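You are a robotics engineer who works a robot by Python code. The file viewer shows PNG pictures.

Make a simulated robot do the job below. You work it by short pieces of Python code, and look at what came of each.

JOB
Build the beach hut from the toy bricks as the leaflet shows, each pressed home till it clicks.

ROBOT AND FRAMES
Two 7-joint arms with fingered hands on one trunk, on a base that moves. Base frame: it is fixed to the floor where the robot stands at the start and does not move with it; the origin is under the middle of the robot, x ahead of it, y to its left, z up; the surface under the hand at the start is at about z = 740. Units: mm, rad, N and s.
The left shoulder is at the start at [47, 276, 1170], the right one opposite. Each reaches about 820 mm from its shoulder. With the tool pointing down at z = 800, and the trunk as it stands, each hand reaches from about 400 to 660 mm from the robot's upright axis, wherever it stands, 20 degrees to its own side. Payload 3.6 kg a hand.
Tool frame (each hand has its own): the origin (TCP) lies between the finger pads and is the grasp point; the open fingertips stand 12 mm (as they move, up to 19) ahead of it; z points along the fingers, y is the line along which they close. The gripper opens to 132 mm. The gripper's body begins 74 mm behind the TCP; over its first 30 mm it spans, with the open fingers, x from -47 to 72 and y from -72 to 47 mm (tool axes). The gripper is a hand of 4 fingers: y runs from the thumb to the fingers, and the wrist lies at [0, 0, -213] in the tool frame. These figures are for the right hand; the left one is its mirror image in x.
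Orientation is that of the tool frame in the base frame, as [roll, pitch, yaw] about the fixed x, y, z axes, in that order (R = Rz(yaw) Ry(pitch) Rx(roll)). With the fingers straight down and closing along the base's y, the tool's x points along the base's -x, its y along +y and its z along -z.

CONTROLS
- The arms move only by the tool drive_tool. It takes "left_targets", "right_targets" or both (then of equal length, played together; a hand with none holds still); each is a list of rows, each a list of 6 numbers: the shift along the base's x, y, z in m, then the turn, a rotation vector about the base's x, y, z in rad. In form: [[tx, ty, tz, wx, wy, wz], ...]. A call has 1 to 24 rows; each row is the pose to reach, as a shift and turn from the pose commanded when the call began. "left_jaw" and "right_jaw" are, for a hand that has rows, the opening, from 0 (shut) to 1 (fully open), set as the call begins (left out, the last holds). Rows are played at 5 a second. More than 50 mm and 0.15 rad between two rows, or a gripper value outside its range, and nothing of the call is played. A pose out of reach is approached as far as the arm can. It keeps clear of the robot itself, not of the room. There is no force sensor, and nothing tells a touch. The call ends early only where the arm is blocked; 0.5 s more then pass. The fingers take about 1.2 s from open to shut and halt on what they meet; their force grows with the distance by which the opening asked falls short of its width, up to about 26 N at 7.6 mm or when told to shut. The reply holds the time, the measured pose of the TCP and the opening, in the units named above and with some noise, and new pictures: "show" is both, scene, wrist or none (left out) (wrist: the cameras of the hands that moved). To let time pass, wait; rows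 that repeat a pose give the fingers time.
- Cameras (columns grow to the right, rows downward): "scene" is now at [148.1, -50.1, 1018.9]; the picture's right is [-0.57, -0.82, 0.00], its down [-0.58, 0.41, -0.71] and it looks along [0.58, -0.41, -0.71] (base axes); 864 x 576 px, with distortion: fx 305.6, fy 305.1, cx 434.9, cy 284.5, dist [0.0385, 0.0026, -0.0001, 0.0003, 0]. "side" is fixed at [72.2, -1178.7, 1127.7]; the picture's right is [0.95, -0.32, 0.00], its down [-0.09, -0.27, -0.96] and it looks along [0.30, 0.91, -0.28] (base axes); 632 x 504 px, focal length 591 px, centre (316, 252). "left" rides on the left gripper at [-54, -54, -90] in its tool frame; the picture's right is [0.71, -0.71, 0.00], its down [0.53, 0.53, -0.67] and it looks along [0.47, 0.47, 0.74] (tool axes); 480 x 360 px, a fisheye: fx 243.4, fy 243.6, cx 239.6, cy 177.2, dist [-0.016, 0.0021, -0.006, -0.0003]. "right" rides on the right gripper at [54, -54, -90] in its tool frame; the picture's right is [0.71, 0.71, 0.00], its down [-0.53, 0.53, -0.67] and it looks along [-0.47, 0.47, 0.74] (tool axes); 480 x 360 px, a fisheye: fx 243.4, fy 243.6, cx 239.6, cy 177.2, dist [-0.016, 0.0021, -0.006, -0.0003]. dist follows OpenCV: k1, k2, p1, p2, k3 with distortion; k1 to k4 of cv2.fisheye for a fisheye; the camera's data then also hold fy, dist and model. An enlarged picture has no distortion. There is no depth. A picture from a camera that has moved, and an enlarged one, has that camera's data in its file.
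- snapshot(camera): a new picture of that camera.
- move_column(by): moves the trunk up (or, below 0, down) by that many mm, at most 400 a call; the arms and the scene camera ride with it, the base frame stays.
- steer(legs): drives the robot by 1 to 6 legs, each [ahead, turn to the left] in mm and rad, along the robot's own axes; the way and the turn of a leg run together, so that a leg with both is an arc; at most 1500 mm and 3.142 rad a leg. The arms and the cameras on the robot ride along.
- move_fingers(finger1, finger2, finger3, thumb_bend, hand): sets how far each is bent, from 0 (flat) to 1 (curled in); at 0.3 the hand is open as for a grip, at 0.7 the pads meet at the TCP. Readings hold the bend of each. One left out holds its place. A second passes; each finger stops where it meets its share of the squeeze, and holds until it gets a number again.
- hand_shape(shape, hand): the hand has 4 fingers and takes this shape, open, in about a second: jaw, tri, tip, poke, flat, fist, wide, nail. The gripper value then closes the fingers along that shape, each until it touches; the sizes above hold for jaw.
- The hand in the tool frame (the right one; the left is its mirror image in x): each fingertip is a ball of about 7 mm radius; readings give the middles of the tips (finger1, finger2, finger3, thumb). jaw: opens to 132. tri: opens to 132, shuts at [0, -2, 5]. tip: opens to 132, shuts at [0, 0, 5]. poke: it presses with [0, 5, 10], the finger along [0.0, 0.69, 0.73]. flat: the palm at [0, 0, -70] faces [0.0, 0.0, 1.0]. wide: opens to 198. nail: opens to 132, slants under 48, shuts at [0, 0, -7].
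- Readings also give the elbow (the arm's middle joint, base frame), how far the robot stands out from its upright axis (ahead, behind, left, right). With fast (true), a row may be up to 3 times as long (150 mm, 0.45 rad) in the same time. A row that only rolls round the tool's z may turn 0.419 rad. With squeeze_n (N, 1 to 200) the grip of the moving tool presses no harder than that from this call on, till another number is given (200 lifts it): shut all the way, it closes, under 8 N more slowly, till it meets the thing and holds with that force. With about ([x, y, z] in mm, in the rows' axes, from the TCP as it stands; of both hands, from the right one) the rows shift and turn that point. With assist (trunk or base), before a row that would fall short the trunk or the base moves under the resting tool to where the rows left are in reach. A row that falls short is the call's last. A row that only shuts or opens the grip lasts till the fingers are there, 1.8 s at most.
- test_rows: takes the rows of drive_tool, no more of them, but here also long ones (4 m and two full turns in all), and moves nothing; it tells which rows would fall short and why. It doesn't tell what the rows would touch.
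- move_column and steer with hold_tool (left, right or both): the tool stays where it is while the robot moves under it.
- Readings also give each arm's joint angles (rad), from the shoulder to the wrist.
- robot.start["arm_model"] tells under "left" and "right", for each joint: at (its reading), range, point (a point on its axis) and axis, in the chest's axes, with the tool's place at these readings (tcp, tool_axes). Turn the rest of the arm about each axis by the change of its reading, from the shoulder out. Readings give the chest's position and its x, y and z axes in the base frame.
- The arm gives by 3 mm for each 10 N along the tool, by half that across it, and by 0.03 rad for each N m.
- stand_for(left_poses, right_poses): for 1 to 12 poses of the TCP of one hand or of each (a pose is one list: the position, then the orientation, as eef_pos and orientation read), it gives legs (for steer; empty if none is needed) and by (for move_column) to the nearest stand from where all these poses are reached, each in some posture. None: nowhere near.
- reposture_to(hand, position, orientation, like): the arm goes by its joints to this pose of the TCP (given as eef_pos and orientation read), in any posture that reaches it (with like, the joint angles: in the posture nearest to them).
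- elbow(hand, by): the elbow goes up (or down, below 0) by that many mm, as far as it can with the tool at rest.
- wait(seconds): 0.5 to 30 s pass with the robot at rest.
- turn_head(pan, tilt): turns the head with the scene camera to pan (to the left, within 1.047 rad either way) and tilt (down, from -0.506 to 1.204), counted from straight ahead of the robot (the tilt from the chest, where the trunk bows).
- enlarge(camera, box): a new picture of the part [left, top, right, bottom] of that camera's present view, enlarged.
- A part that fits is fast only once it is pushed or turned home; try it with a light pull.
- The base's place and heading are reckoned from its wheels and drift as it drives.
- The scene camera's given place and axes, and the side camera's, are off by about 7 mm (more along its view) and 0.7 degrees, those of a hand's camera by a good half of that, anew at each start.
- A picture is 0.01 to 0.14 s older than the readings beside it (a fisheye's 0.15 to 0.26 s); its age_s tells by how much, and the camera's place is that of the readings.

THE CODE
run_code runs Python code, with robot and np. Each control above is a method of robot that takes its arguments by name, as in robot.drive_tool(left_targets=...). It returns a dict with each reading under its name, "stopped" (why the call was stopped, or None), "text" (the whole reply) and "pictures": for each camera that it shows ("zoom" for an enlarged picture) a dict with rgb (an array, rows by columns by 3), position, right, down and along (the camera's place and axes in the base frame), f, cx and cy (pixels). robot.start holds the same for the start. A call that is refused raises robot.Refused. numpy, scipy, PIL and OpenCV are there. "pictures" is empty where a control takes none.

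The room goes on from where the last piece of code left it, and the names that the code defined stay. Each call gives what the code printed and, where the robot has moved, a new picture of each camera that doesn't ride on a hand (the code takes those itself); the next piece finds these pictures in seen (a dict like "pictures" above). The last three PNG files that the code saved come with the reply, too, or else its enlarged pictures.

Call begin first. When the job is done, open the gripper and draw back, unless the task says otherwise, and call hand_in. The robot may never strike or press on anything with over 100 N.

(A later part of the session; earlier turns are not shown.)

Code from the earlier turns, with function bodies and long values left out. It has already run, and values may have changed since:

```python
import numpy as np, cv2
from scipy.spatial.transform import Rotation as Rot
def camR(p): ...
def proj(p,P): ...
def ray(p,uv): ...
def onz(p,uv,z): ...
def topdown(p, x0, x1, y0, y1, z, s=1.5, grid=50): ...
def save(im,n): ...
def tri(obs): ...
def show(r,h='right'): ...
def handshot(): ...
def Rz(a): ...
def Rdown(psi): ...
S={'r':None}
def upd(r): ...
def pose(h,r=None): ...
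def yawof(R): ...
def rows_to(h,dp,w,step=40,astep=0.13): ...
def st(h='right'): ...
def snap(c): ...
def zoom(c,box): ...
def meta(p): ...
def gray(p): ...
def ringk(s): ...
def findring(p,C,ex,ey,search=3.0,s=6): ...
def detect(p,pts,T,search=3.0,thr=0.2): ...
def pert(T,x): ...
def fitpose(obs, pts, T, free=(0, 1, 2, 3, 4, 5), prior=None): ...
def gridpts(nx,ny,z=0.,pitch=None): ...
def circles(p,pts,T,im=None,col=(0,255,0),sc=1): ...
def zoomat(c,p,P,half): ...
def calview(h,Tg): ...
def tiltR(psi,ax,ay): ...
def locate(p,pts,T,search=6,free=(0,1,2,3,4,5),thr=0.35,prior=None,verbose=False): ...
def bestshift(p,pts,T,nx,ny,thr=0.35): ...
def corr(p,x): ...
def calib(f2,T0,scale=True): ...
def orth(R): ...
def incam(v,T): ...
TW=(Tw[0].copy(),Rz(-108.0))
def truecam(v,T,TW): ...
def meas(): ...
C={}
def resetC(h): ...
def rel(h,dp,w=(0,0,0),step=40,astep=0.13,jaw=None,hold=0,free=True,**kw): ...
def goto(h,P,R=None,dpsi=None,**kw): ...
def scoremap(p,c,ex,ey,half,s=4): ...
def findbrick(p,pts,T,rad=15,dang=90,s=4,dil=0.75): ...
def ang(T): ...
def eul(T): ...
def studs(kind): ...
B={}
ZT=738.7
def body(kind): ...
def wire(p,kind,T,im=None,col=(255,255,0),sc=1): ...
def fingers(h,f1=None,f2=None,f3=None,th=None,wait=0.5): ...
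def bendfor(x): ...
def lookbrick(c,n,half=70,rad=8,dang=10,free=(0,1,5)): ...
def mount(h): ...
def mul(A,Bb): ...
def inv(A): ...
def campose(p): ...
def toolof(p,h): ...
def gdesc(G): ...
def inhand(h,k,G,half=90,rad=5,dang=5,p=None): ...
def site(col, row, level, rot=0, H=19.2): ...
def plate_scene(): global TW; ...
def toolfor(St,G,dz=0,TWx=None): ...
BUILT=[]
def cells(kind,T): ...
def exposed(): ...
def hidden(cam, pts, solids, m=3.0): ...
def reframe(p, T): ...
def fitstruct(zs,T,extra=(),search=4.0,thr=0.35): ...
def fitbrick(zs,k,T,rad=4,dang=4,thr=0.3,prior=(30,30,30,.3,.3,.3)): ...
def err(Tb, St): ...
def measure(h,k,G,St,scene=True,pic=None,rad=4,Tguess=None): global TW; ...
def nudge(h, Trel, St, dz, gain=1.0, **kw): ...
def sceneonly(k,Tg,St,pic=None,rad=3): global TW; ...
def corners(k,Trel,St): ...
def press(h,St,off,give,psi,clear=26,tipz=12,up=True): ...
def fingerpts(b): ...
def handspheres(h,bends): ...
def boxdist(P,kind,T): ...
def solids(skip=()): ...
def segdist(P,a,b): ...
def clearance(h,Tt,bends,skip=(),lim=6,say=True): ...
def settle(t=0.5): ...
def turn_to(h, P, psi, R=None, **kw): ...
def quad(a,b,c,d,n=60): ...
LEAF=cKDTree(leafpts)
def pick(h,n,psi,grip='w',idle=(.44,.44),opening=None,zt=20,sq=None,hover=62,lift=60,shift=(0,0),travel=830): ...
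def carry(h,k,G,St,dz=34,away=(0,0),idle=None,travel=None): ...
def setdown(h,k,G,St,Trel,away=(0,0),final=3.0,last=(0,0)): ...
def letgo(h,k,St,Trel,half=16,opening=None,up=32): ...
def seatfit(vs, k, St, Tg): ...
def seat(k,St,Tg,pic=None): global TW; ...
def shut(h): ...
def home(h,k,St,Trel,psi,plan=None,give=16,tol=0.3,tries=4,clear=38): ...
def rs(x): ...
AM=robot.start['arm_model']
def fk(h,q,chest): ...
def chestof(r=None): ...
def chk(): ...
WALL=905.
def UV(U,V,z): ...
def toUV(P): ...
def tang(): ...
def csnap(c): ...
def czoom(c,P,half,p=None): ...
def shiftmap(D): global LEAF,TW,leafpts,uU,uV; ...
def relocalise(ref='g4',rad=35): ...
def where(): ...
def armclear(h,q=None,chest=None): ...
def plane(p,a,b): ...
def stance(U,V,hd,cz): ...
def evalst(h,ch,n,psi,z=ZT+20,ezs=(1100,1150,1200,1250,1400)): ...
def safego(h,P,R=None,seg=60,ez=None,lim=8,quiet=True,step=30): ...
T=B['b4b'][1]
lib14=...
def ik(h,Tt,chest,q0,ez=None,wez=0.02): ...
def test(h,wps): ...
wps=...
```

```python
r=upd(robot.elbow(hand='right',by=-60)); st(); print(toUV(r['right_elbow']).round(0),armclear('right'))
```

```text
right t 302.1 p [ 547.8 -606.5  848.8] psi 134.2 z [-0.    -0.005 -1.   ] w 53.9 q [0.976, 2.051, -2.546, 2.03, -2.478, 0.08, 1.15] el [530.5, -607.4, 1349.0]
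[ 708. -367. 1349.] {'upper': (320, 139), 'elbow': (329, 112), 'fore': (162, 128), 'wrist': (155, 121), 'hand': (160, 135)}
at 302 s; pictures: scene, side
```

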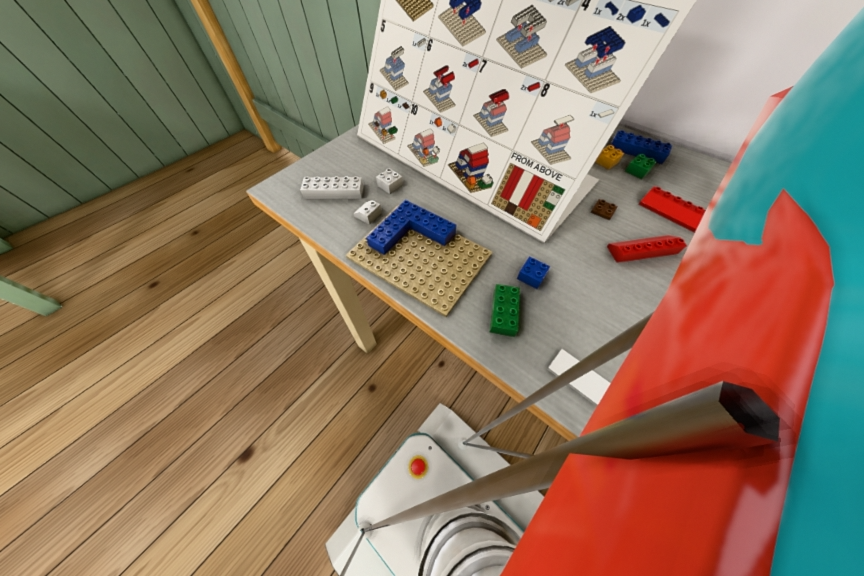

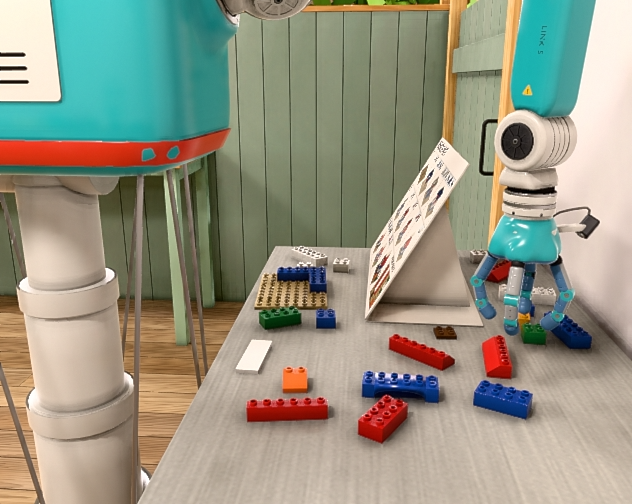

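```python
def jpath(h,q1,q0=None):
    q0=np.array(S['r'][h+'_joint angles'] if q0 is None else q0)
    for s_ in np.linspace(0,1,9):
        q=q0+(q1-q0)*s_; Tt,P,A=fk(h,q,chestof()); c=armclear(h,q)
        print('  ',round(s_,2),toUV(Tt[0]).round(0),Tt[1][:,2].round(2),'elbow',toUV(P[3]).round(0),min(min(v) for v in c.values()))
Tt=(np.array([*T[0][:2],860.]),Rdown(133))
for ez in (1200,1280):
    q,e,P=ik('right',Tt,chestof(),[-0.9,1.2,-0.2,2.0,-2.1,0.9,0.4],ez); print(q.round(2),e); jpath('right',q)
```

```text
[-1.12  0.53  0.69  2.09 -2.1   1.37 -0.14] 0.47752461475803104
   0.0 [ 722. -361.  851.] [ 0. -0. -1.] elbow [ 708. -371. 1353.] 112
   0.12 [ 705. -292.  818.] [ 0.   -0.03 -1.  ] elbow [ 723. -323. 1317.] 72
   0.25 [ 642. -237.  777.] [-0.05  0.   -1.  ] elbow [ 729. -299. 1261.] 19
   0.38 [ 563. -198.  751.] [-0.13  0.07 -0.99] elbow [ 725. -305. 1198.] 3
   0.5 [ 505. -170.  747.] [-0.2   0.15 -0.97] elbow [ 711. -340. 1141.] 13
   0.62 [ 496. -157.  757.] [-0.21  0.21 -0.95] elbow [ 684. -399. 1101.] 18
   0.75 [ 544. -177.  772.] [-0.17  0.23 -0.96] elbow [ 646. -472. 1087.] 4
   0.88 [ 627. -255.  799.] [-0.09  0.17 -0.98] elbow [ 595. -548. 1102.] 67
   1.0 [ 706. -394.  860.] [-0. -0. -1.] elbow [ 532. -613. 1146.] 137
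[-1.12  0.54  0.69  2.09 -2.1   1.37 -0.14] 1.1796934330709488
   0.0 [ 722. -361.  851.] [ 0. -0. -1.] elbow [ 708. -371. 1353.] 112
   0.12 [ 705. -292.  818.] [ 0.   -0.03 -1.  ] elbow [ 723. -323. 1317.] 73
   0.25 [ 643. -237.  778.] [-0.05  0.   -1.  ] elbow [ 729. -299. 1261.] 19
   0.38 [ 564. -198.  751.] [-0.13  0.07 -0.99] elbow [ 726. -305. 1198.] 3
   0.5 [ 506. -171.  747.] [-0.2   0.14 -0.97] elbow [ 711. -340. 1142.] 12
   0.62 [ 498. -158.  757.] [-0.21  0.21 -0.95] elbow [ 685. -399. 1102.] 17
   0.75 [ 544. -178.  772.] [-0.17  0.23 -0.96] elbow [ 647. -472. 1088.] 4
   0.88 [ 627. -256.  798.] [-0.09  0.16 -0.98] elbow [ 597. -548. 1103.] 67
   1.0 [ 706. -394.  860.] [-0. -0. -1.] elbow [ 533. -613. 1146.] 136
at 302 s; pictures: none, as the robot has not moved
```

```python
for i in range(2):
    r=upd(robot.steer(legs=[[-90,0]],hold_tool='right')); where(); st(); print(toUV(pose('right')[0]).round(0),armclear('right'))
r=upd(robot.elbow(hand='right',by=-60)); st(); print(toUV(r['right_elbow']).round(0),armclear('right'))
r=upd(robot.turn_head(pan=-0.7,tilt=0.9))
relocalise()
```

```text
base UV [ 132. -429.] heading 87.5
right t 305.1 p [ 547.9 -608.1  848.9] psi 134.0 z [-0.    -0.005 -1.   ] w 53.9 q [0.728, 1.976, -2.046, 2.03, -1.829, 0.267, 0.679] el [510.5, -671.4, 1342.9]
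[ 724. -362.  849.] {'upper': (358, 136), 'elbow': (356, 109), 'fore': (162, 128), 'wrist': (155, 121), 'hand': (160, 135)}
base UV [ 125. -515.] heading 87.2
right t 307.6 p [ 548.5 -604.5  848. ] psi 134.0 z [-0.    -0.005 -1.   ] w 53.9 q [0.824, 1.859, -1.899, 1.92, -1.618, 0.469, 0.597] el [491.9, -724.8, 1323.4]
[ 723. -358.  848.] {'upper': (396, 132), 'elbow': (378, 105), 'fore': (160, 127), 'wrist': (153, 120), 'hand': (158, 134)}
right t 310.6 p [ 548.  -604.2  848.3] psi 134.0 z [ 0.001 -0.006 -1.   ] w 53.9 q [-0.665, 1.58, -0.119, 1.862, -1.754, 0.834, 0.541] el [464.9, -799.9, 1259.7]
[ 717. -570. 1260.] {'upper': (422, 130), 'elbow': (404, 103), 'fore': (160, 128), 'wrist': (153, 121), 'hand': (158, 135)}
  ref g4 0.68 [-0.6  0.4  0. ] 0.0
  drift at plate [-0.7  0.7  0. ] 0.1 81 0.04 z 749.5
base UV [ 126. -515.] heading 87.1
at 312 s; pictures: scene, side, 648_zoom.png, 650_zoom.png
```

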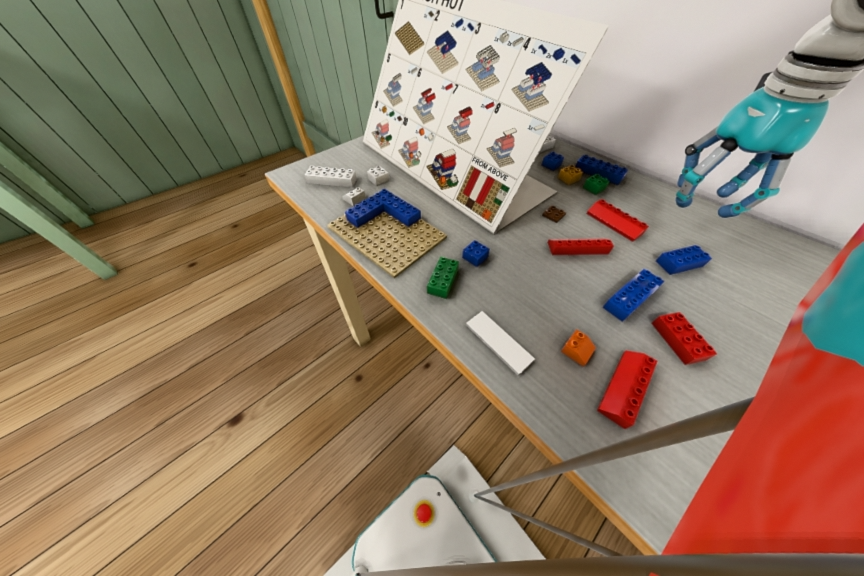

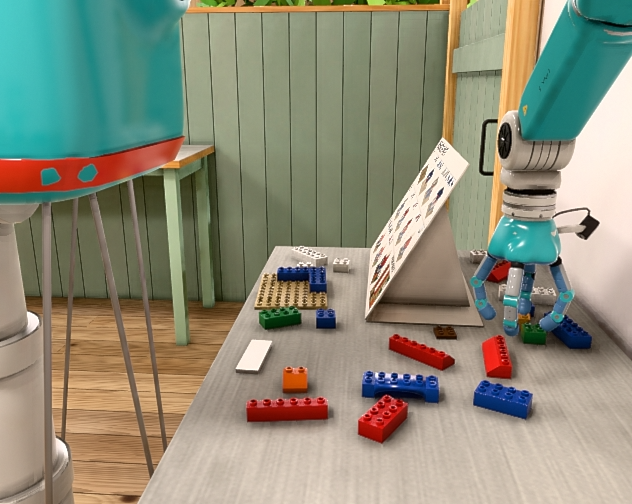

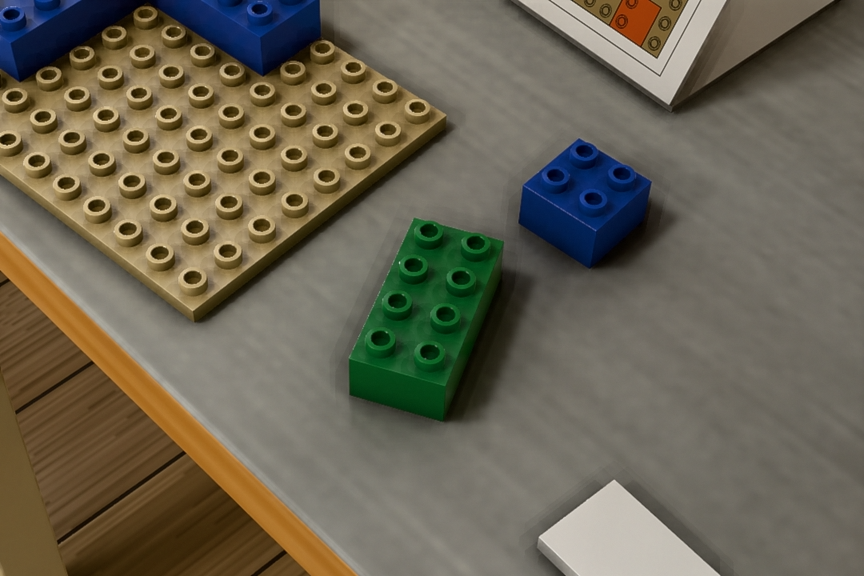

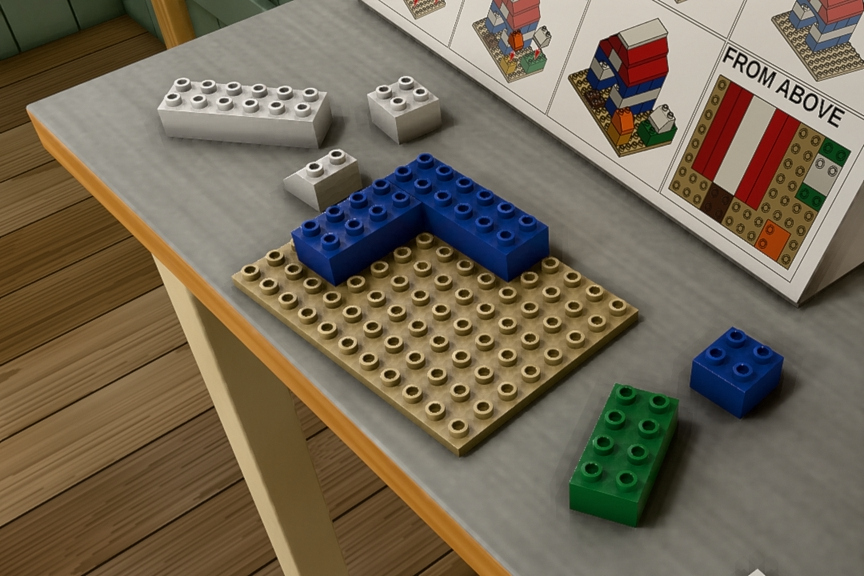

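```python
lib15 = r'''
def fingers(h,f1=None,f2=None,f3=None,th=None,wait=0.5):
    a={k:float(v) for k,v in dict(finger1=f1,finger2=f2,finger3=f3,thumb_bend=th).items() if v is not None}
    r=upd(robot.move_fingers(hand=h,**a))
    if wait: r=upd(robot.wait(seconds=wait))
    return r
def preshape(h,bends):
    for i in range(3):
        r=fingers(h,*bends,wait=0.5)
        if np.abs(np.array(r[h+'_bend'])-bends).max()<0.04: break
    return r
def aim(h,n,psi,bends,hover=62,zt=20,shift=(0,0),R=None,rad=10):
    k,T=B[n]; psi=ang(T)+90*round((psi-ang(T))/90)
    preshape(h,bends)
    safego(h,[*T[0][:2],ZT+hover],Rdown(psi)); settle()
    T2,z=lookbrick(h,n,half=88 if k[1]!='2' else 60,rad=rad,dang=10)
    save(wire(z,k,T2,circles(z,studs(k),T2,sc=1.5),sc=1.5),'pick.png')
    if np.linalg.norm(T2[0]-T[0])<2.5: T2=((T2[0]+T[0])/2,T2[1])
    T=T2; B[n]=(k,T); psi=ang(T)+90*round((psi-ang(T))/90)
    Tt=(np.array([*(T[0]+T[1]@[shift[0],shift[1],0])[:2],ZT+zt]),Rdown(psi))
    res=clearance(h,Tt,bends,skip=[n])
    if min(v[0] for v in res.values())<1: raise Exception('too tight')
    return Tt
def grab(h,n,Tt,half=16,extra=2.0,lift=60):
    k,T=B[n]
    goto(h,Tt[0]+[0,0,22],Tt[1],step=15); goto(h,Tt[0],step=8)
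    b1=bendfor(half+7.3); bc=bendfor(half+6.6-extra)
    fingers(h,None,b1,None,b1,wait=0.5); r=fingers(h,None,bc,None,bc)
    G=mul(inv(tuple(C[h][:2])),T)
    rel(h,[0,0,8],step=4); r=settle(); show(r,h)
    G,z,Tb,nn,e=inhand(h,k,G,half=90 if k[1]!='2' else 60,rad=9); print('  in hand',gdesc(G),nn,e.max().round(2))
    save(wire(z,k,Tb,circles(z,studs(k),Tb,sc=1.5),sc=1.5),'pick.png')
    if lift>8:
        if G[0][2]>T[0][2]*0+Tt[0][2]-T[0][2]+4: raise Exception('brick did not come up')
        rel(h,[0,0,lift-8],step=16)
    del B[n]
    return k,G
'''
open('lib15.py','w').write(lib15); exec(lib15)
Tt=aim('right','b4b',133,[0,.56,0,.56])
k,G=grab('right','b4b',Tt,extra=1.7,lift=8)
r=fingers('right',0.1,None,0.1,None); G,z,Tb,nn,e=inhand('right',k,G); print('after idle move',gdesc(G)); show(r)
r=fingers('right',0.,None,0.,None); G,z,Tb,nn,e=inhand('right',k,G); print('after idle move',gdesc(G)); show(r)
```

```text
at [ 706. -395.  800.] elbow z 1227.4 least arm clearance 106 q [-0.65  1.45 -0.22  1.86 -1.93  0.78  0.6 ]
b4b score 0.69 8 [ 516.65 -631.96  762.45] [  0.     0.   -46.95] err 0.19
  clearance ok, least 8
fingers 87.0 [0.0, 0.62, 0.03, 0.59] [[98.1, -0.1, -12.3], [0.9, 20.7, 5.5], [-97.4, 0.0, -10.6], [-0.4, -22.0, 2.6]]
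  in hand (array([ 1.46,  0.06, -5.52]), 'tilt', array([3.96, 0.07]), 'yaw 0.01') 8 0.18
after idle move (array([ 0.13, -0.6 ,  4.  ]), 'tilt', array([-0.04,  0.35]), 'yaw -0.25')
fingers 80.5 [0.1, 0.61, 0.1, 0.61] [[92.0, 0.1, -7.3], [0.1, 21.9, 5.0], [-92.1, 0.2, -7.2], [0.2, -21.2, 5.1]]
after idle move (array([0.2 , 0.7 , 3.98]), 'tilt', array([-0.01,  0.4 ]), 'yaw -0.27')
fingers 86.7 [0.01, 0.6, 0.05, 0.6] [[98.1, 0.0, -11.4], [0.2, 20.9, 6.9], [-96.8, 0.1, -11.5], [0.1, -22.0, 4.6]]
at 327 s; pictures: scene, side, pick.png
```

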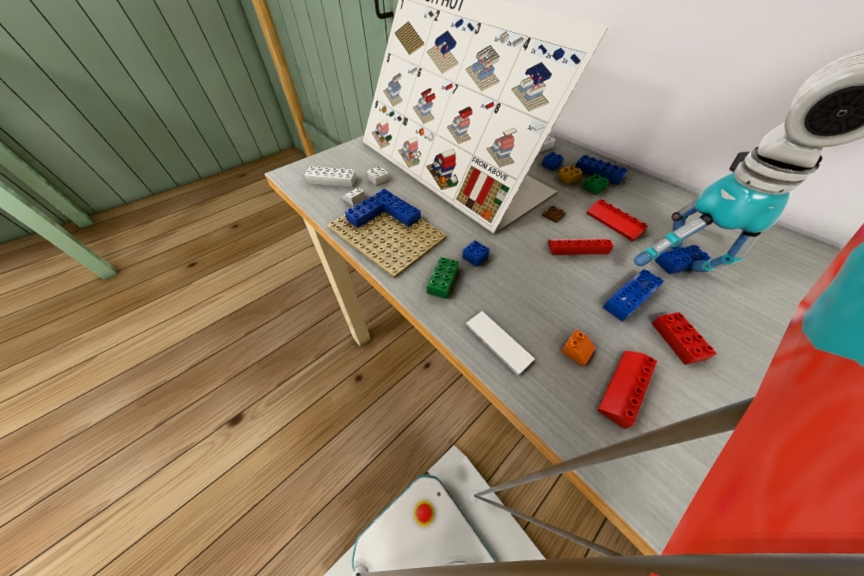

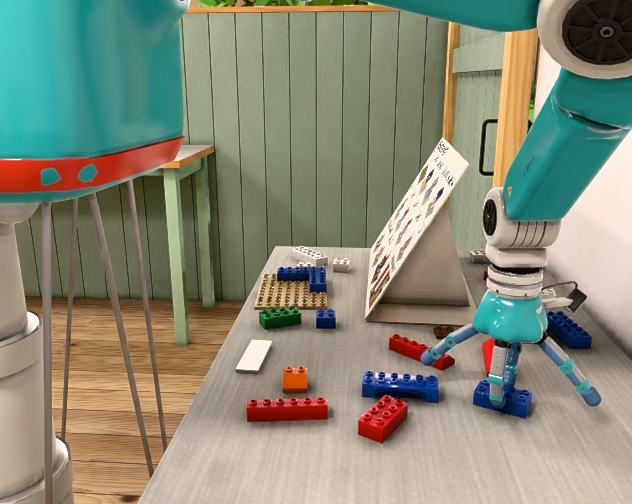

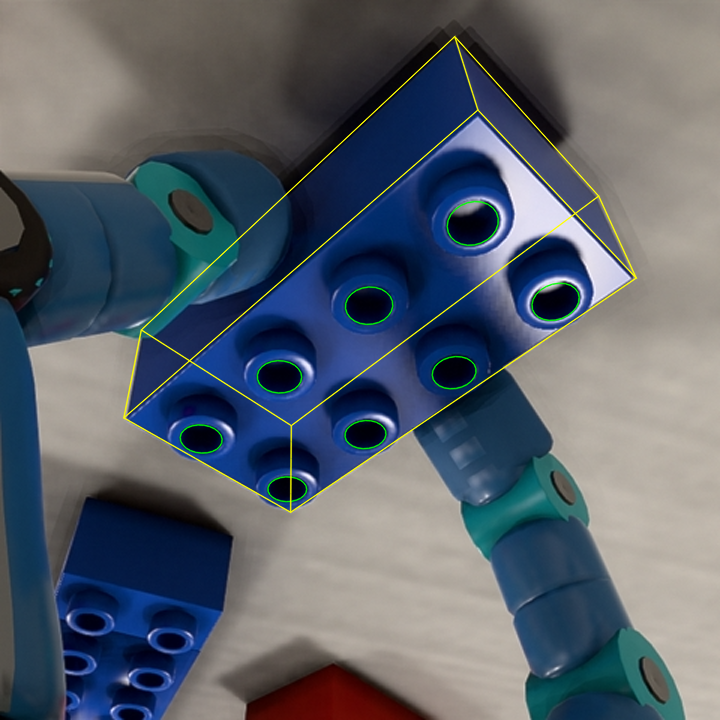

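```python
fingers('right',None,.56,None,.56); rel('right',[0,0,40],step=10)
B['b4b']=('b4',(np.array([*Tt[0][:2],762.4]),Rz(-47)))
r=upd(robot.hand_shape(shape='tip',hand='right')); r=rel('right',[0,0,0],jaw=46/132); r=settle(); show(r)
T,z=lookbrick('right','b4b',half=88); B['b4b']=('b4',T)
Tt=(np.array([*T[0][:2],ZT+20]),Rdown(ang(T)+180))
res=clearance('right',Tt,[.07,.56,.07,.56],skip=['b4b'],lim=20)
assert min(v[0] for v in res.values())>2
goto('right',Tt[0]+[0,0,20],Tt[1]); goto('right',Tt[0],step=8)
r=rel('right',[0,0,0],jaw=0,squeeze_n=10); r=settle(); show(r)
G=mul(inv(tuple(C['right'][:2])),T)
G,z,Tb,nn,e=inhand('right',k,G); print(gdesc(G))
rel('right',[0,0,8],step=4); r=settle(); show(r)
G,z,Tb,nn,e=inhand('right',k,G,rad=9); print(gdesc(G))
r=settle(2); G,z,Tb,nn,e=inhand('right',k,G,rad=9); print(gdesc(G)); show(r)
save(wire(z,k,Tb,circles(z,studs(k),Tb,sc=1.5),sc=1.5),'pick.png')
```

```text
tip 45.1 [0.09, 0.56, 0.09, 0.56] [[91.7, 0.3, -5.4], [0.2, 29.1, 5.7], [-92.2, 1.1, -4.9], [-0.4, -29.1, 4.9]]
b4b score 0.69 8 [ 517.99 -631.58  762.4 ] [  0.     0.   -46.76] err 0.17
  clearance {'f2': (7.5, 'table'), 'f3': (3.2, 'arch'), 'th': (7.5, 'table')}
tip 27.1 [0.22, 0.62, 0.2, 0.62] [[79.8, -0.3, 1.6], [0.1, 20.0, 5.6], [-80.8, -0.5, 1.0], [0.4, -19.9, 5.2]]
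(array([-0.03,  0.08, -3.85]), 'tilt', array([-1.36,  0.29]), 'yaw -0.31')
tip 27.1 [0.21, 0.62, 0.2, 0.62] [[82.1, 0.3, 1.2], [0.1, 20.0, 5.6], [-80.8, -0.5, 1.0], [0.4, -19.9, 5.2]]
(array([-0.03,  0.07, -3.86]), 'tilt', array([-1.41,  0.33]), 'yaw -0.34')
(array([-0.01,  0.69, -3.95]), 'tilt', array([-0.49,  0.33]), 'yaw -0.31')
tip 27.6 [0.27, 0.62, 0.2, 0.62] [[75.8, 0.3, 3.9], [-0.2, 21.3, 4.5], [-80.8, -0.5, 1.0], [-0.3, -20.0, 4.2]]
at 340 s; pictures: scene, side, pick.png
```

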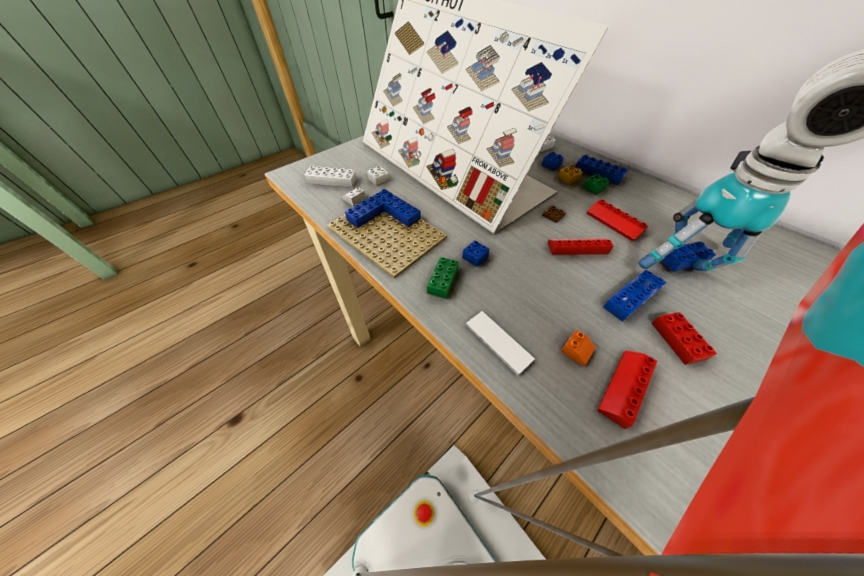

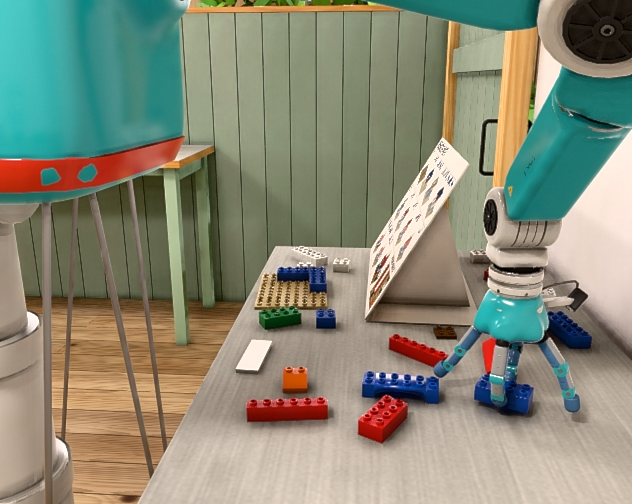

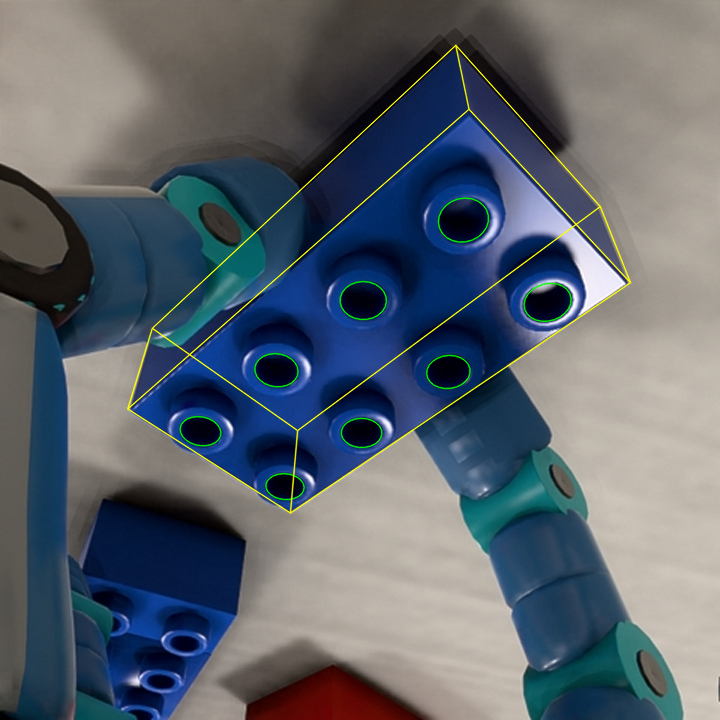

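```python
lib16 = r'''
HELD={'right':None}
def handclear(h,Tt,bends=None):
    bends=np.clip(S['r'][h+'_bend'] if bends is None else bends,0,0.7); m=(999,'')
    sp=handspheres(h,bends)
    if HELD.get(h):
        k,G=HELD[h]; q=gridpts(int(k[1]),2,-14.); sp.append(('brick',G[0]+q@G[1].T,np.full(len(q),12.)))
    for name,P,r in sp:
        W=Tt[0]+P@Tt[1].T
        m=min(m,(float((LEAF.query(W)[0]-r).min()),name+'-leaflet'),(float((WALL-toUV(W)[:,0]-r).min()),name+'-wall'))
    return (round(m[0]),m[1])
def safego(h,P,R=None,seg=60,ez=None,lim=8,quiet=True,step=30):
    p0,R0=C[h][0].copy(),C[h][1].copy(); P=np.array(P,float)
    w=np.zeros(3) if R is None else Rot.from_matrix(R@R0.T).as_rotvec()
    n=int(max(1,np.ceil(np.linalg.norm(P-p0)/seg),np.ceil(np.linalg.norm(w)/0.5))); worst=(999,)
    at=lambda s: (p0+(P-p0)*s,Rot.from_rotvec(w*s).as_matrix()@R0)
    hc=min(handclear(h,at(s)) for s in np.linspace(0.5/n/3,1,3*n+1))
    if hc[0]<lim: raise Exception('hand would come too near: %s'%(hc,))
    for i in range(1,n+1):
        Tt=at(i/n)
        if ez and S['r'][h+'_elbow'][2]<ez-12:
            upd(robot.elbow(hand=h,by=float(ez-S['r'][h+'_elbow'][2])))
        q,e,PP=ik(h,Tt,chestof(),S['r'][h+'_joint angles'])
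        c=armclear(h,q); m=min(min(v) for v in c.values())
        if m<lim or e>4:
            st(h); raise Exception('halted before step %d/%d: miss %.1f, clearance %s'%(i,n,e,c))
        r=goto(h,Tt[0],Tt[1],step=step)
        c=armclear(h); m=min(min(v) for v in c.values()); worst=min(worst,(m,i))
        if not quiet: print('  ',toUV(pose(h)[0]).round(0),'elbow z',r[h+'_elbow'][2],np.round(r[h+'_joint angles'],2),m)
        if r['stopped'] or np.linalg.norm(pose(h)[0]-C[h][0])>6: st(h); raise Exception('fell short')
    print('  at',toUV(C[h][0]).round(0),'elbow z',r[h+'_elbow'][2],'arm',worst[0],'hand',hc,'q',np.round(r[h+'_joint angles'],2))
    return r
def hoverat(h,k,G,St,dz=34,away=(0,0)):
    Sa=(St[0]+[away[0],away[1],0],St[1]); Tt=toolfor(Sa,G,dz)
    safego(h,[*Tt[0][:2],max(C[h][0][2],Tt[0][2]+15)],Tt[1]); safego(h,Tt[0],Tt[1],step=15); settle()
    Trel,G=measure(h,k,G,St,pic='place.png',rad=6); print('  in hand',gdesc(G)); show(S['r'],h)
    clearance(h,toolfor(St,G,3),np.clip(S['r'][h+'_bend'],0,.7),lim=10)
    return Trel,G
'''
open('lib16.py','w').write(lib16); exec(lib16)
del B['b4b']; HELD['right']=(k,G)
rel('right',[0,0,70],step=16)
St=site(5.5,3.5,19.2,90); print(yawof(toolfor(St,G)[1]))
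safego('right',UV(450,-250,836),Rdown(160))
Trel,G=hoverat('right',k,G,St,away=(0,-2.5))
```

```text
163.5509984165955
  at [ 450. -250.  836.] elbow z 1072.8 arm 105 hand (72, 'cam-leaflet') q [ 0.17  0.97 -0.68  2.18 -2.31  1.58  0.85]
  at [394. -22. 836.] elbow z 1081.3 arm 120 hand (65, 'f1-leaflet') q [ 0.76  0.56 -0.78  1.28 -2.23  1.53  0.51]
  at [394. -22. 799.] elbow z 1068.6 arm 126 hand (76, 'f1-leaflet') q [ 0.75  0.51 -0.81  1.17 -2.25  1.43  0.46]
  off [-0.99 -2.47 33.01] deg [-0.14  0.15  0.01] | hand 38/0.06 scene 56/0.03 brick [8, 7] 0.05
  in hand (array([ 0.19,  0.62, -3.68]), 'tilt', array([-0.22,  0.07]), 'yaw -0.22')
tip 27.6 [0.27, 0.62, 0.18, 0.62] [[75.8, 0.3, 3.9], [0.0, 19.9, 4.7], [-83.4, -0.2, 1.1], [-0.3, -20.0, 4.2]]
  clearance {'f1': (4.4, 'built0'), 'f2': (6.6, 'plate'), 'th': (6.6, 'plate')}
at 351 s; pictures: scene, side, place.png
```

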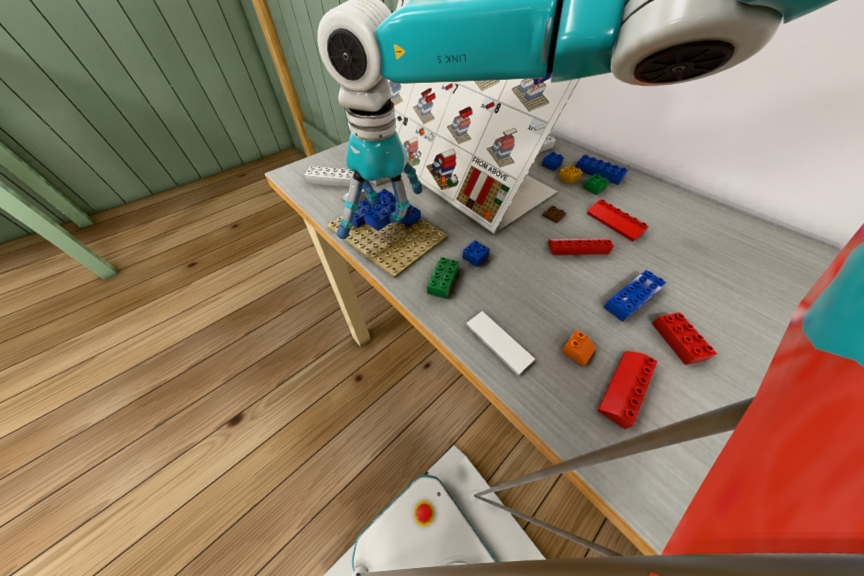

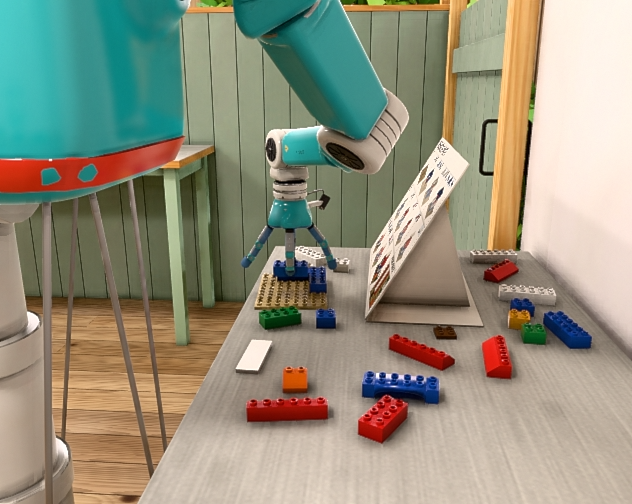

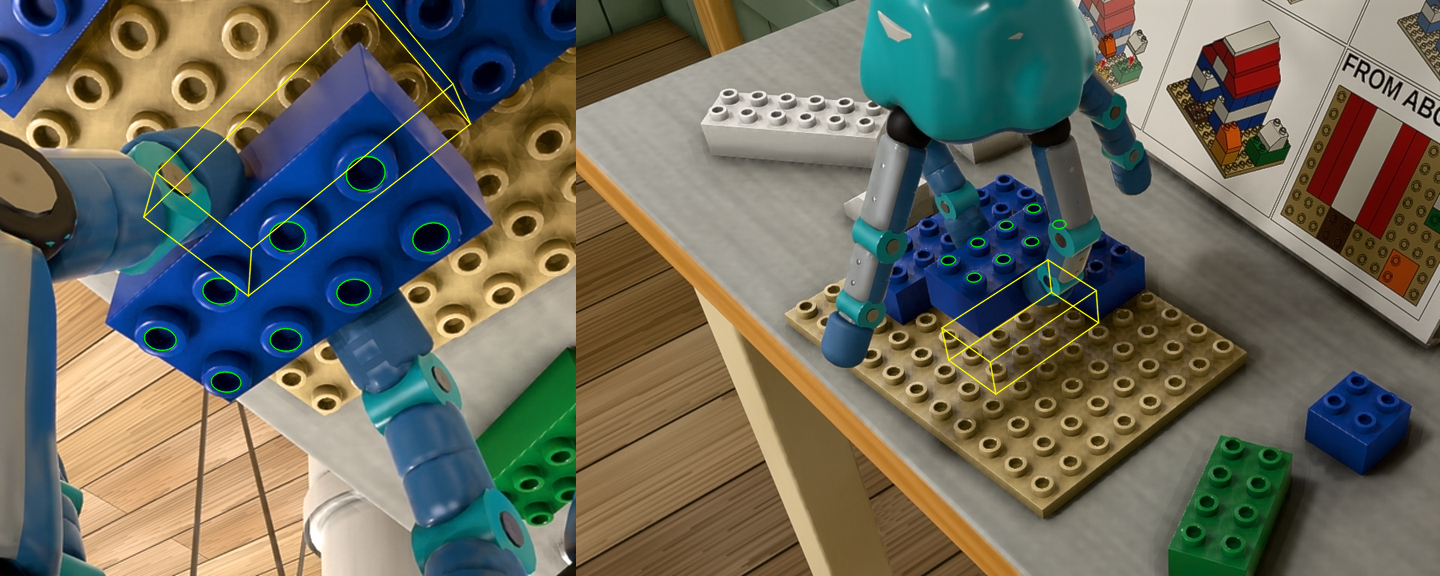

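```python
lib17 = r'''
def setdown(h,k,G,St,Trel,away=(0,0),final=2.8,last=(0,0)):
    Sa=(St[0]+[away[0],away[1],0],St[1]); Sl=(St[0]+[last[0],last[1],0],St[1])
    nudge(h,Trel,Sa,9.5); Trel,G=measure(h,k,G,St)
    d,w=err(Trel,Sa)
    if abs(d[2]-9.5)>2.5 or np.abs(w).max()>1.5: print('not as expected'); return Trel,G,False
    Te=(Trel[0]-np.r_[d[:2]*0.45,0],Trel[1]); nudge(h,Te,Sl,6.8); Trel,G=measure(h,k,G,St)
    d,w=err(Trel,Sl)
    Te=(Trel[0]-np.r_[d[:2]*0.6,(d[2]-6.8)*0.5],Trel[1]); nudge(h,Te,Sl,final,free=False,step=3); Trel,G=measure(h,k,G,St,pic='place.png')
    for i in range(3):
        d,w=err(Trel,St)
        if np.abs(d[:2]).max()<0.45 and d[2]<4.0 and np.abs(w).max()<2.5: return Trel,G,True
        if np.abs(d[:2]).max()>2.5 or np.abs(w).max()>4: break
        if np.abs(d[:2]).max()<0.9 and i==0:
            nudge(h,Trel,St,d[2]-1.3,free=False,step=3)
        else:
            rel(h,[0,0,4],step=3,free=False); settle(); Trel,G=measure(h,k,G,St); d,w=err(Trel,St)
            nudge(h,(Trel[0]-np.r_[d[:2]*0.4,0],Trel[1]),Sl,final,free=False,step=3)
        Trel,G=measure(h,k,G,St,pic='place.png')
    d,w=err(Trel,St)
    return Trel,G,bool(np.abs(d[:2]).max()<0.45 and d[2]<4.0 and np.abs(w).max()<2.5)
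def release(h,k,St,Trel,opening=43,up=34):
    if S['r'][h+'_shape']=='fingers':
        b=bendfor(opening/2+7); fingers(h,None,b,None,b)
    else: rel(h,[0,0,0],jaw=opening/132,hold=2)
    HELD[h]=None
    rel(h,[0,0,up],step=8); settle()
    Trel,_=measure(h,k,None,St,Tguess=Trel,pic='place.png'); print('  corners',corners(k,Trel,St))
    d,w=err(Trel,St)
    return Trel,bool(np.abs(d[:2]).max()<0.7 and d[2]<4.6 and np.abs(w).max()<5)
'''
open('lib17.py','w').write(lib17); exec(lib17)
Trel,G,ok=setdown('right',k,G,St,Trel,away=(0,-2.5),last=(0,-0.2)); print(ok,gdesc(G))
if ok: Trel,ok=release('right',k,St,Trel); print(ok)
```

```text
off [ 0.14 -3.66 10.88] deg [-0.17  0.21 -0.06] | hand 33/0.05 scene 49/0.04 brick [8, 7] 0.04
  off [ 0.06 -0.48  6.72] deg [-0.15  0.15 -0.01] | hand 38/0.05 scene 44/0.04 brick [8, 7] 0.03
  off [0.02 0.07 3.67] deg [ 0.16 -0.97  0.08] | hand 38/0.03 scene 45/0.05 brick [8, 7] 0.03
True (array([ 0.2 , -0.02, -3.96]), 'tilt', array([-0.89,  0.09]), 'yaw -0.19')
  off [0.02 0.04 3.64] deg [ 0.19 -0.82  0.06] | hand 69/0.05 scene 50/0.05 brick [8, 7] 0.03
  corners {'RF': 3.67, 'LF': 3.44, 'RB': 3.83, 'LB': 3.6}
True
at 358 s; pictures: scene, side, place.png
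```

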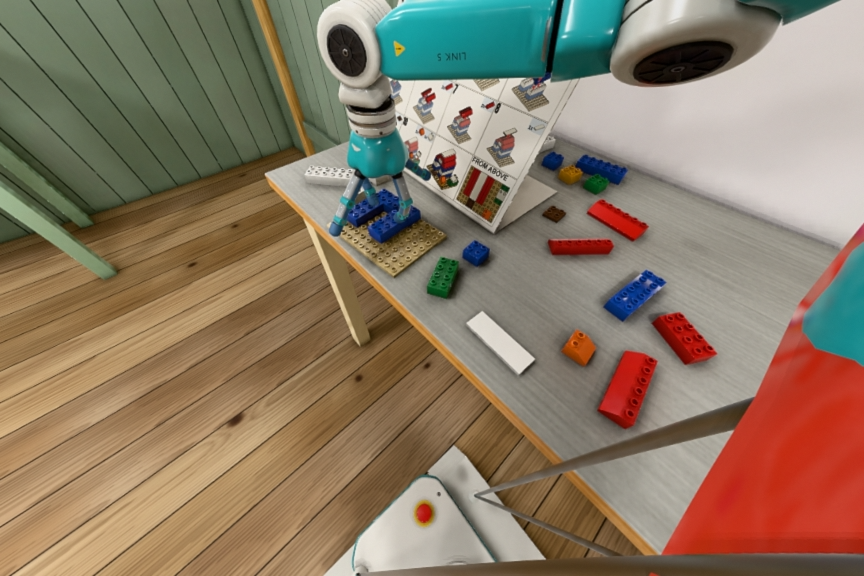

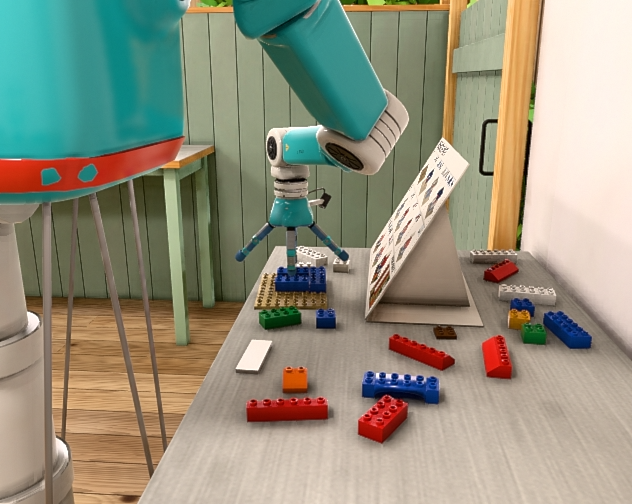

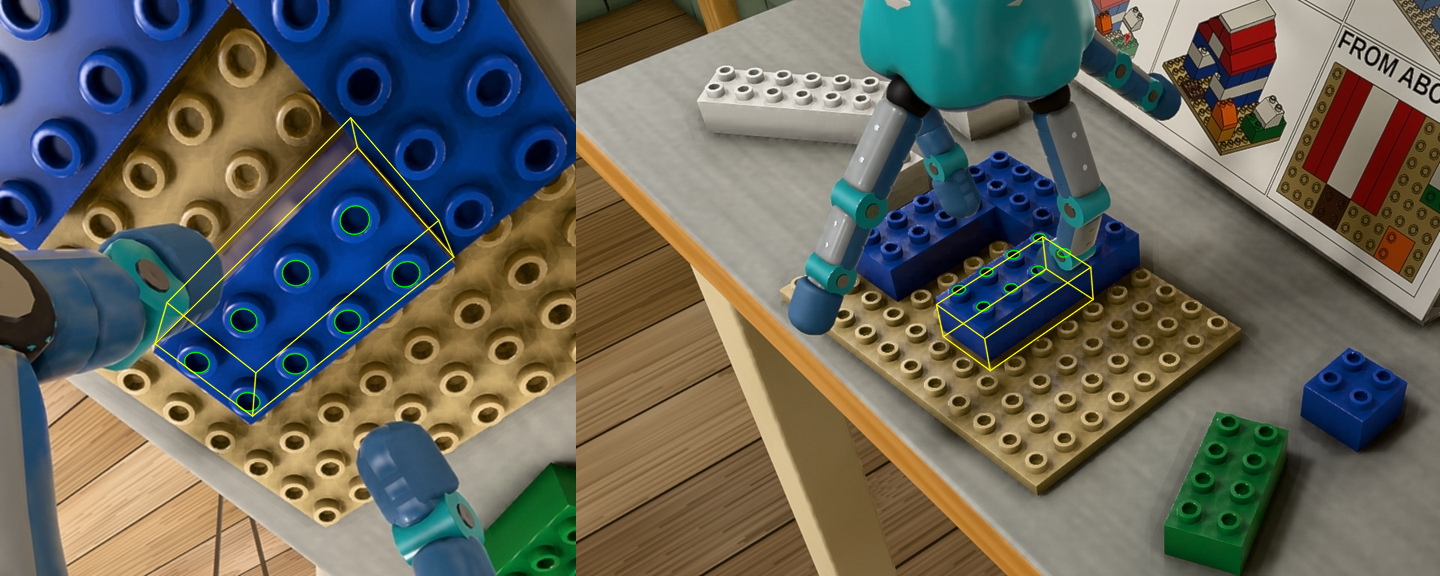

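```python
rel('right',[0,0,15]); shut('right'); show(S['r'])
Trel,c=home('right',k,St,Trel,163.5)
```

```text
jaw 0.0 [0.69, 0.69, 0.69, 0.7] [[5.7, -0.3, 7.6], [0.3, 6.9, 6.3], [-5.7, 0.3, 7.2], [0.7, -8.3, 5.8]]
  press [0 0] give [ 1.2  1.2 15.3] tcp over studs 12.8
  corners {'RF': 1.29, 'LF': 0.39, 'RB': 1.15, 'LB': 0.25} | scene 59 brick [8] 0.05 plate [ 368.7 -164.3] -106.31
  press [ 3.  -2.2] give [-0.3  0.6 17.3] tcp over studs 14.8
  corners {'RF': 0.08, 'LF': 0.01, 'RB': 0.03, 'LB': -0.04} | scene 54 brick [7] 0.04 plate [ 368.7 -164.2] -106.32
at 376 s; pictures: scene, side, seat.png
```

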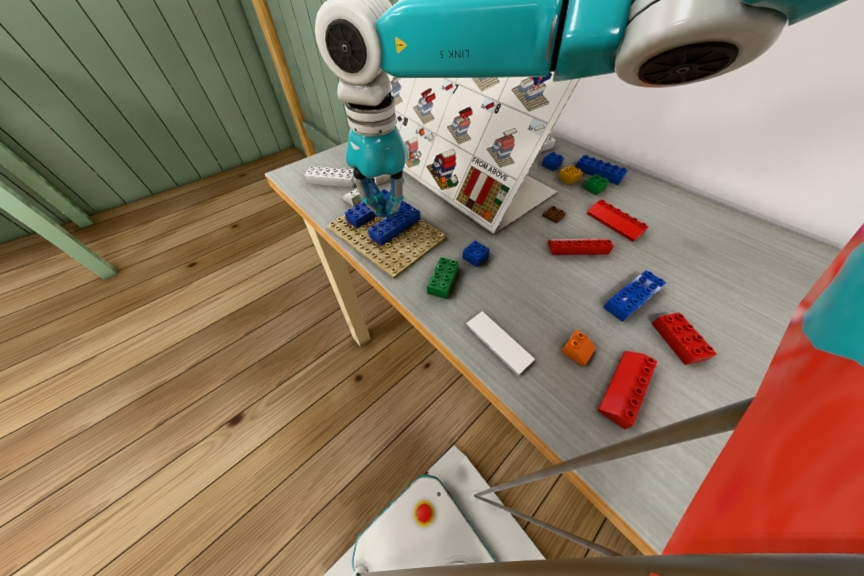

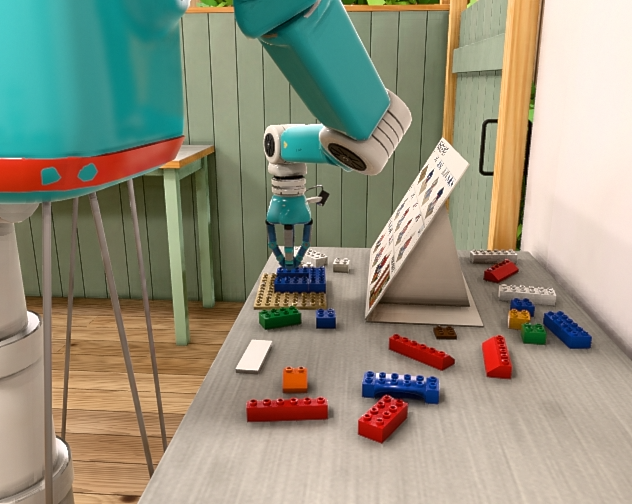

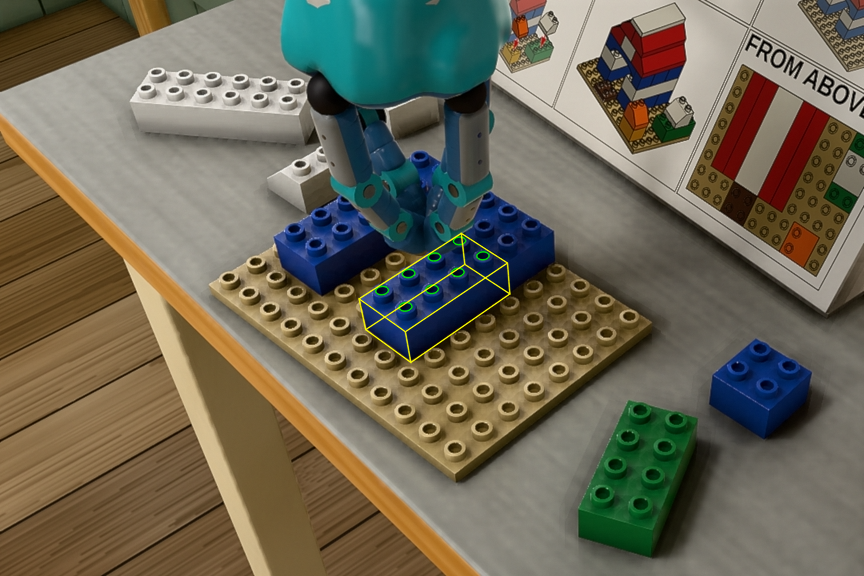

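```python
BUILT.append((k,St))
safego('right',UV(400,-20,900)); r=upd(robot.elbow(hand='right',by=90)); st()
def drive(d,turn=0):
    r=upd(robot.steer(legs=[[d,np.radians(turn)]],hold_tool='right')); where(); print(toUV(pose('right')[0]).round(0),'elbow',toUV(r['right_elbow']).round(0),min(min(v) for v in armclear('right').values())); return r
drive(110); drive(110)
def lookat(P):
    x,y,hd=S['r']['robot x, y, heading']; c=np.array([x,y,S['r']['chest position'][2]-100]); d=np.array(P)-c
    pan=np.clip((np.arctan2(d[1],d[0])-hd+np.pi)%(2*np.pi)-np.pi,-1.04,1.04); tilt=np.clip(np.arctan2(-d[2],np.hypot(d[0],d[1])-150),0,1.2)
    return upd(robot.turn_head(pan=float(pan),tilt=float(tilt)))
lookat(TW[0]); relocalise()
for n in ['w2','w6a','ws']:
    T,z=lookbrick('scene',n,half=50); print((T[0]-B[n][1][0]).round(1)); B[n]=(B[n][0],T)
```

```text
at [400. -20. 900.] elbow z 1102.3 arm 114 hand (134, 'f1-leaflet') q [ 0.82  0.63 -0.73  1.41 -2.16  1.67  0.56]
right t 379.4 p [ 372.2 -170.7  900. ] psi 163.2 z [-0.002  0.001 -1.   ] w 0.0 q [1.122, 0.815, -1.293, 1.421, -1.765, 1.326, 0.703] el [454.6, -438.9, 1188.6]
base UV [ 130. -406.] heading 87.4
[402. -20. 900.] elbow [ 637. -170. 1195.] 117
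base UV [ 134. -297.] heading 87.8
[399. -21. 901.] elbow [ 671. -101. 1188.] 103
  ref g4 0.72 [-0.9 -0.9  0. ] 0.0
  drift at plate [-0.7 -0.7  0. ] 0.03 78 0.03 z 749.6
base UV [ 135. -296.] heading 87.8
w2 score 0.70 4 [501.01 -64.9  761.81] [  0.     0.   -24.77] err 0.02
[-0.3  0.   0. ]
w6a score 0.68 12 [453.22  18.62 762.13] [  0.     0.   -70.79] err 0.04
[-0.1 -0.1  0. ]
ws score 0.67 2 [423.17 -57.34 762.4 ] [  0.    0.  164.3] err 0.01
[-0.1 -0.2  0. ]
at 386 s; pictures: scene, side, 784_zoom.png, 786_zoom.png, 788_zoom.png
```

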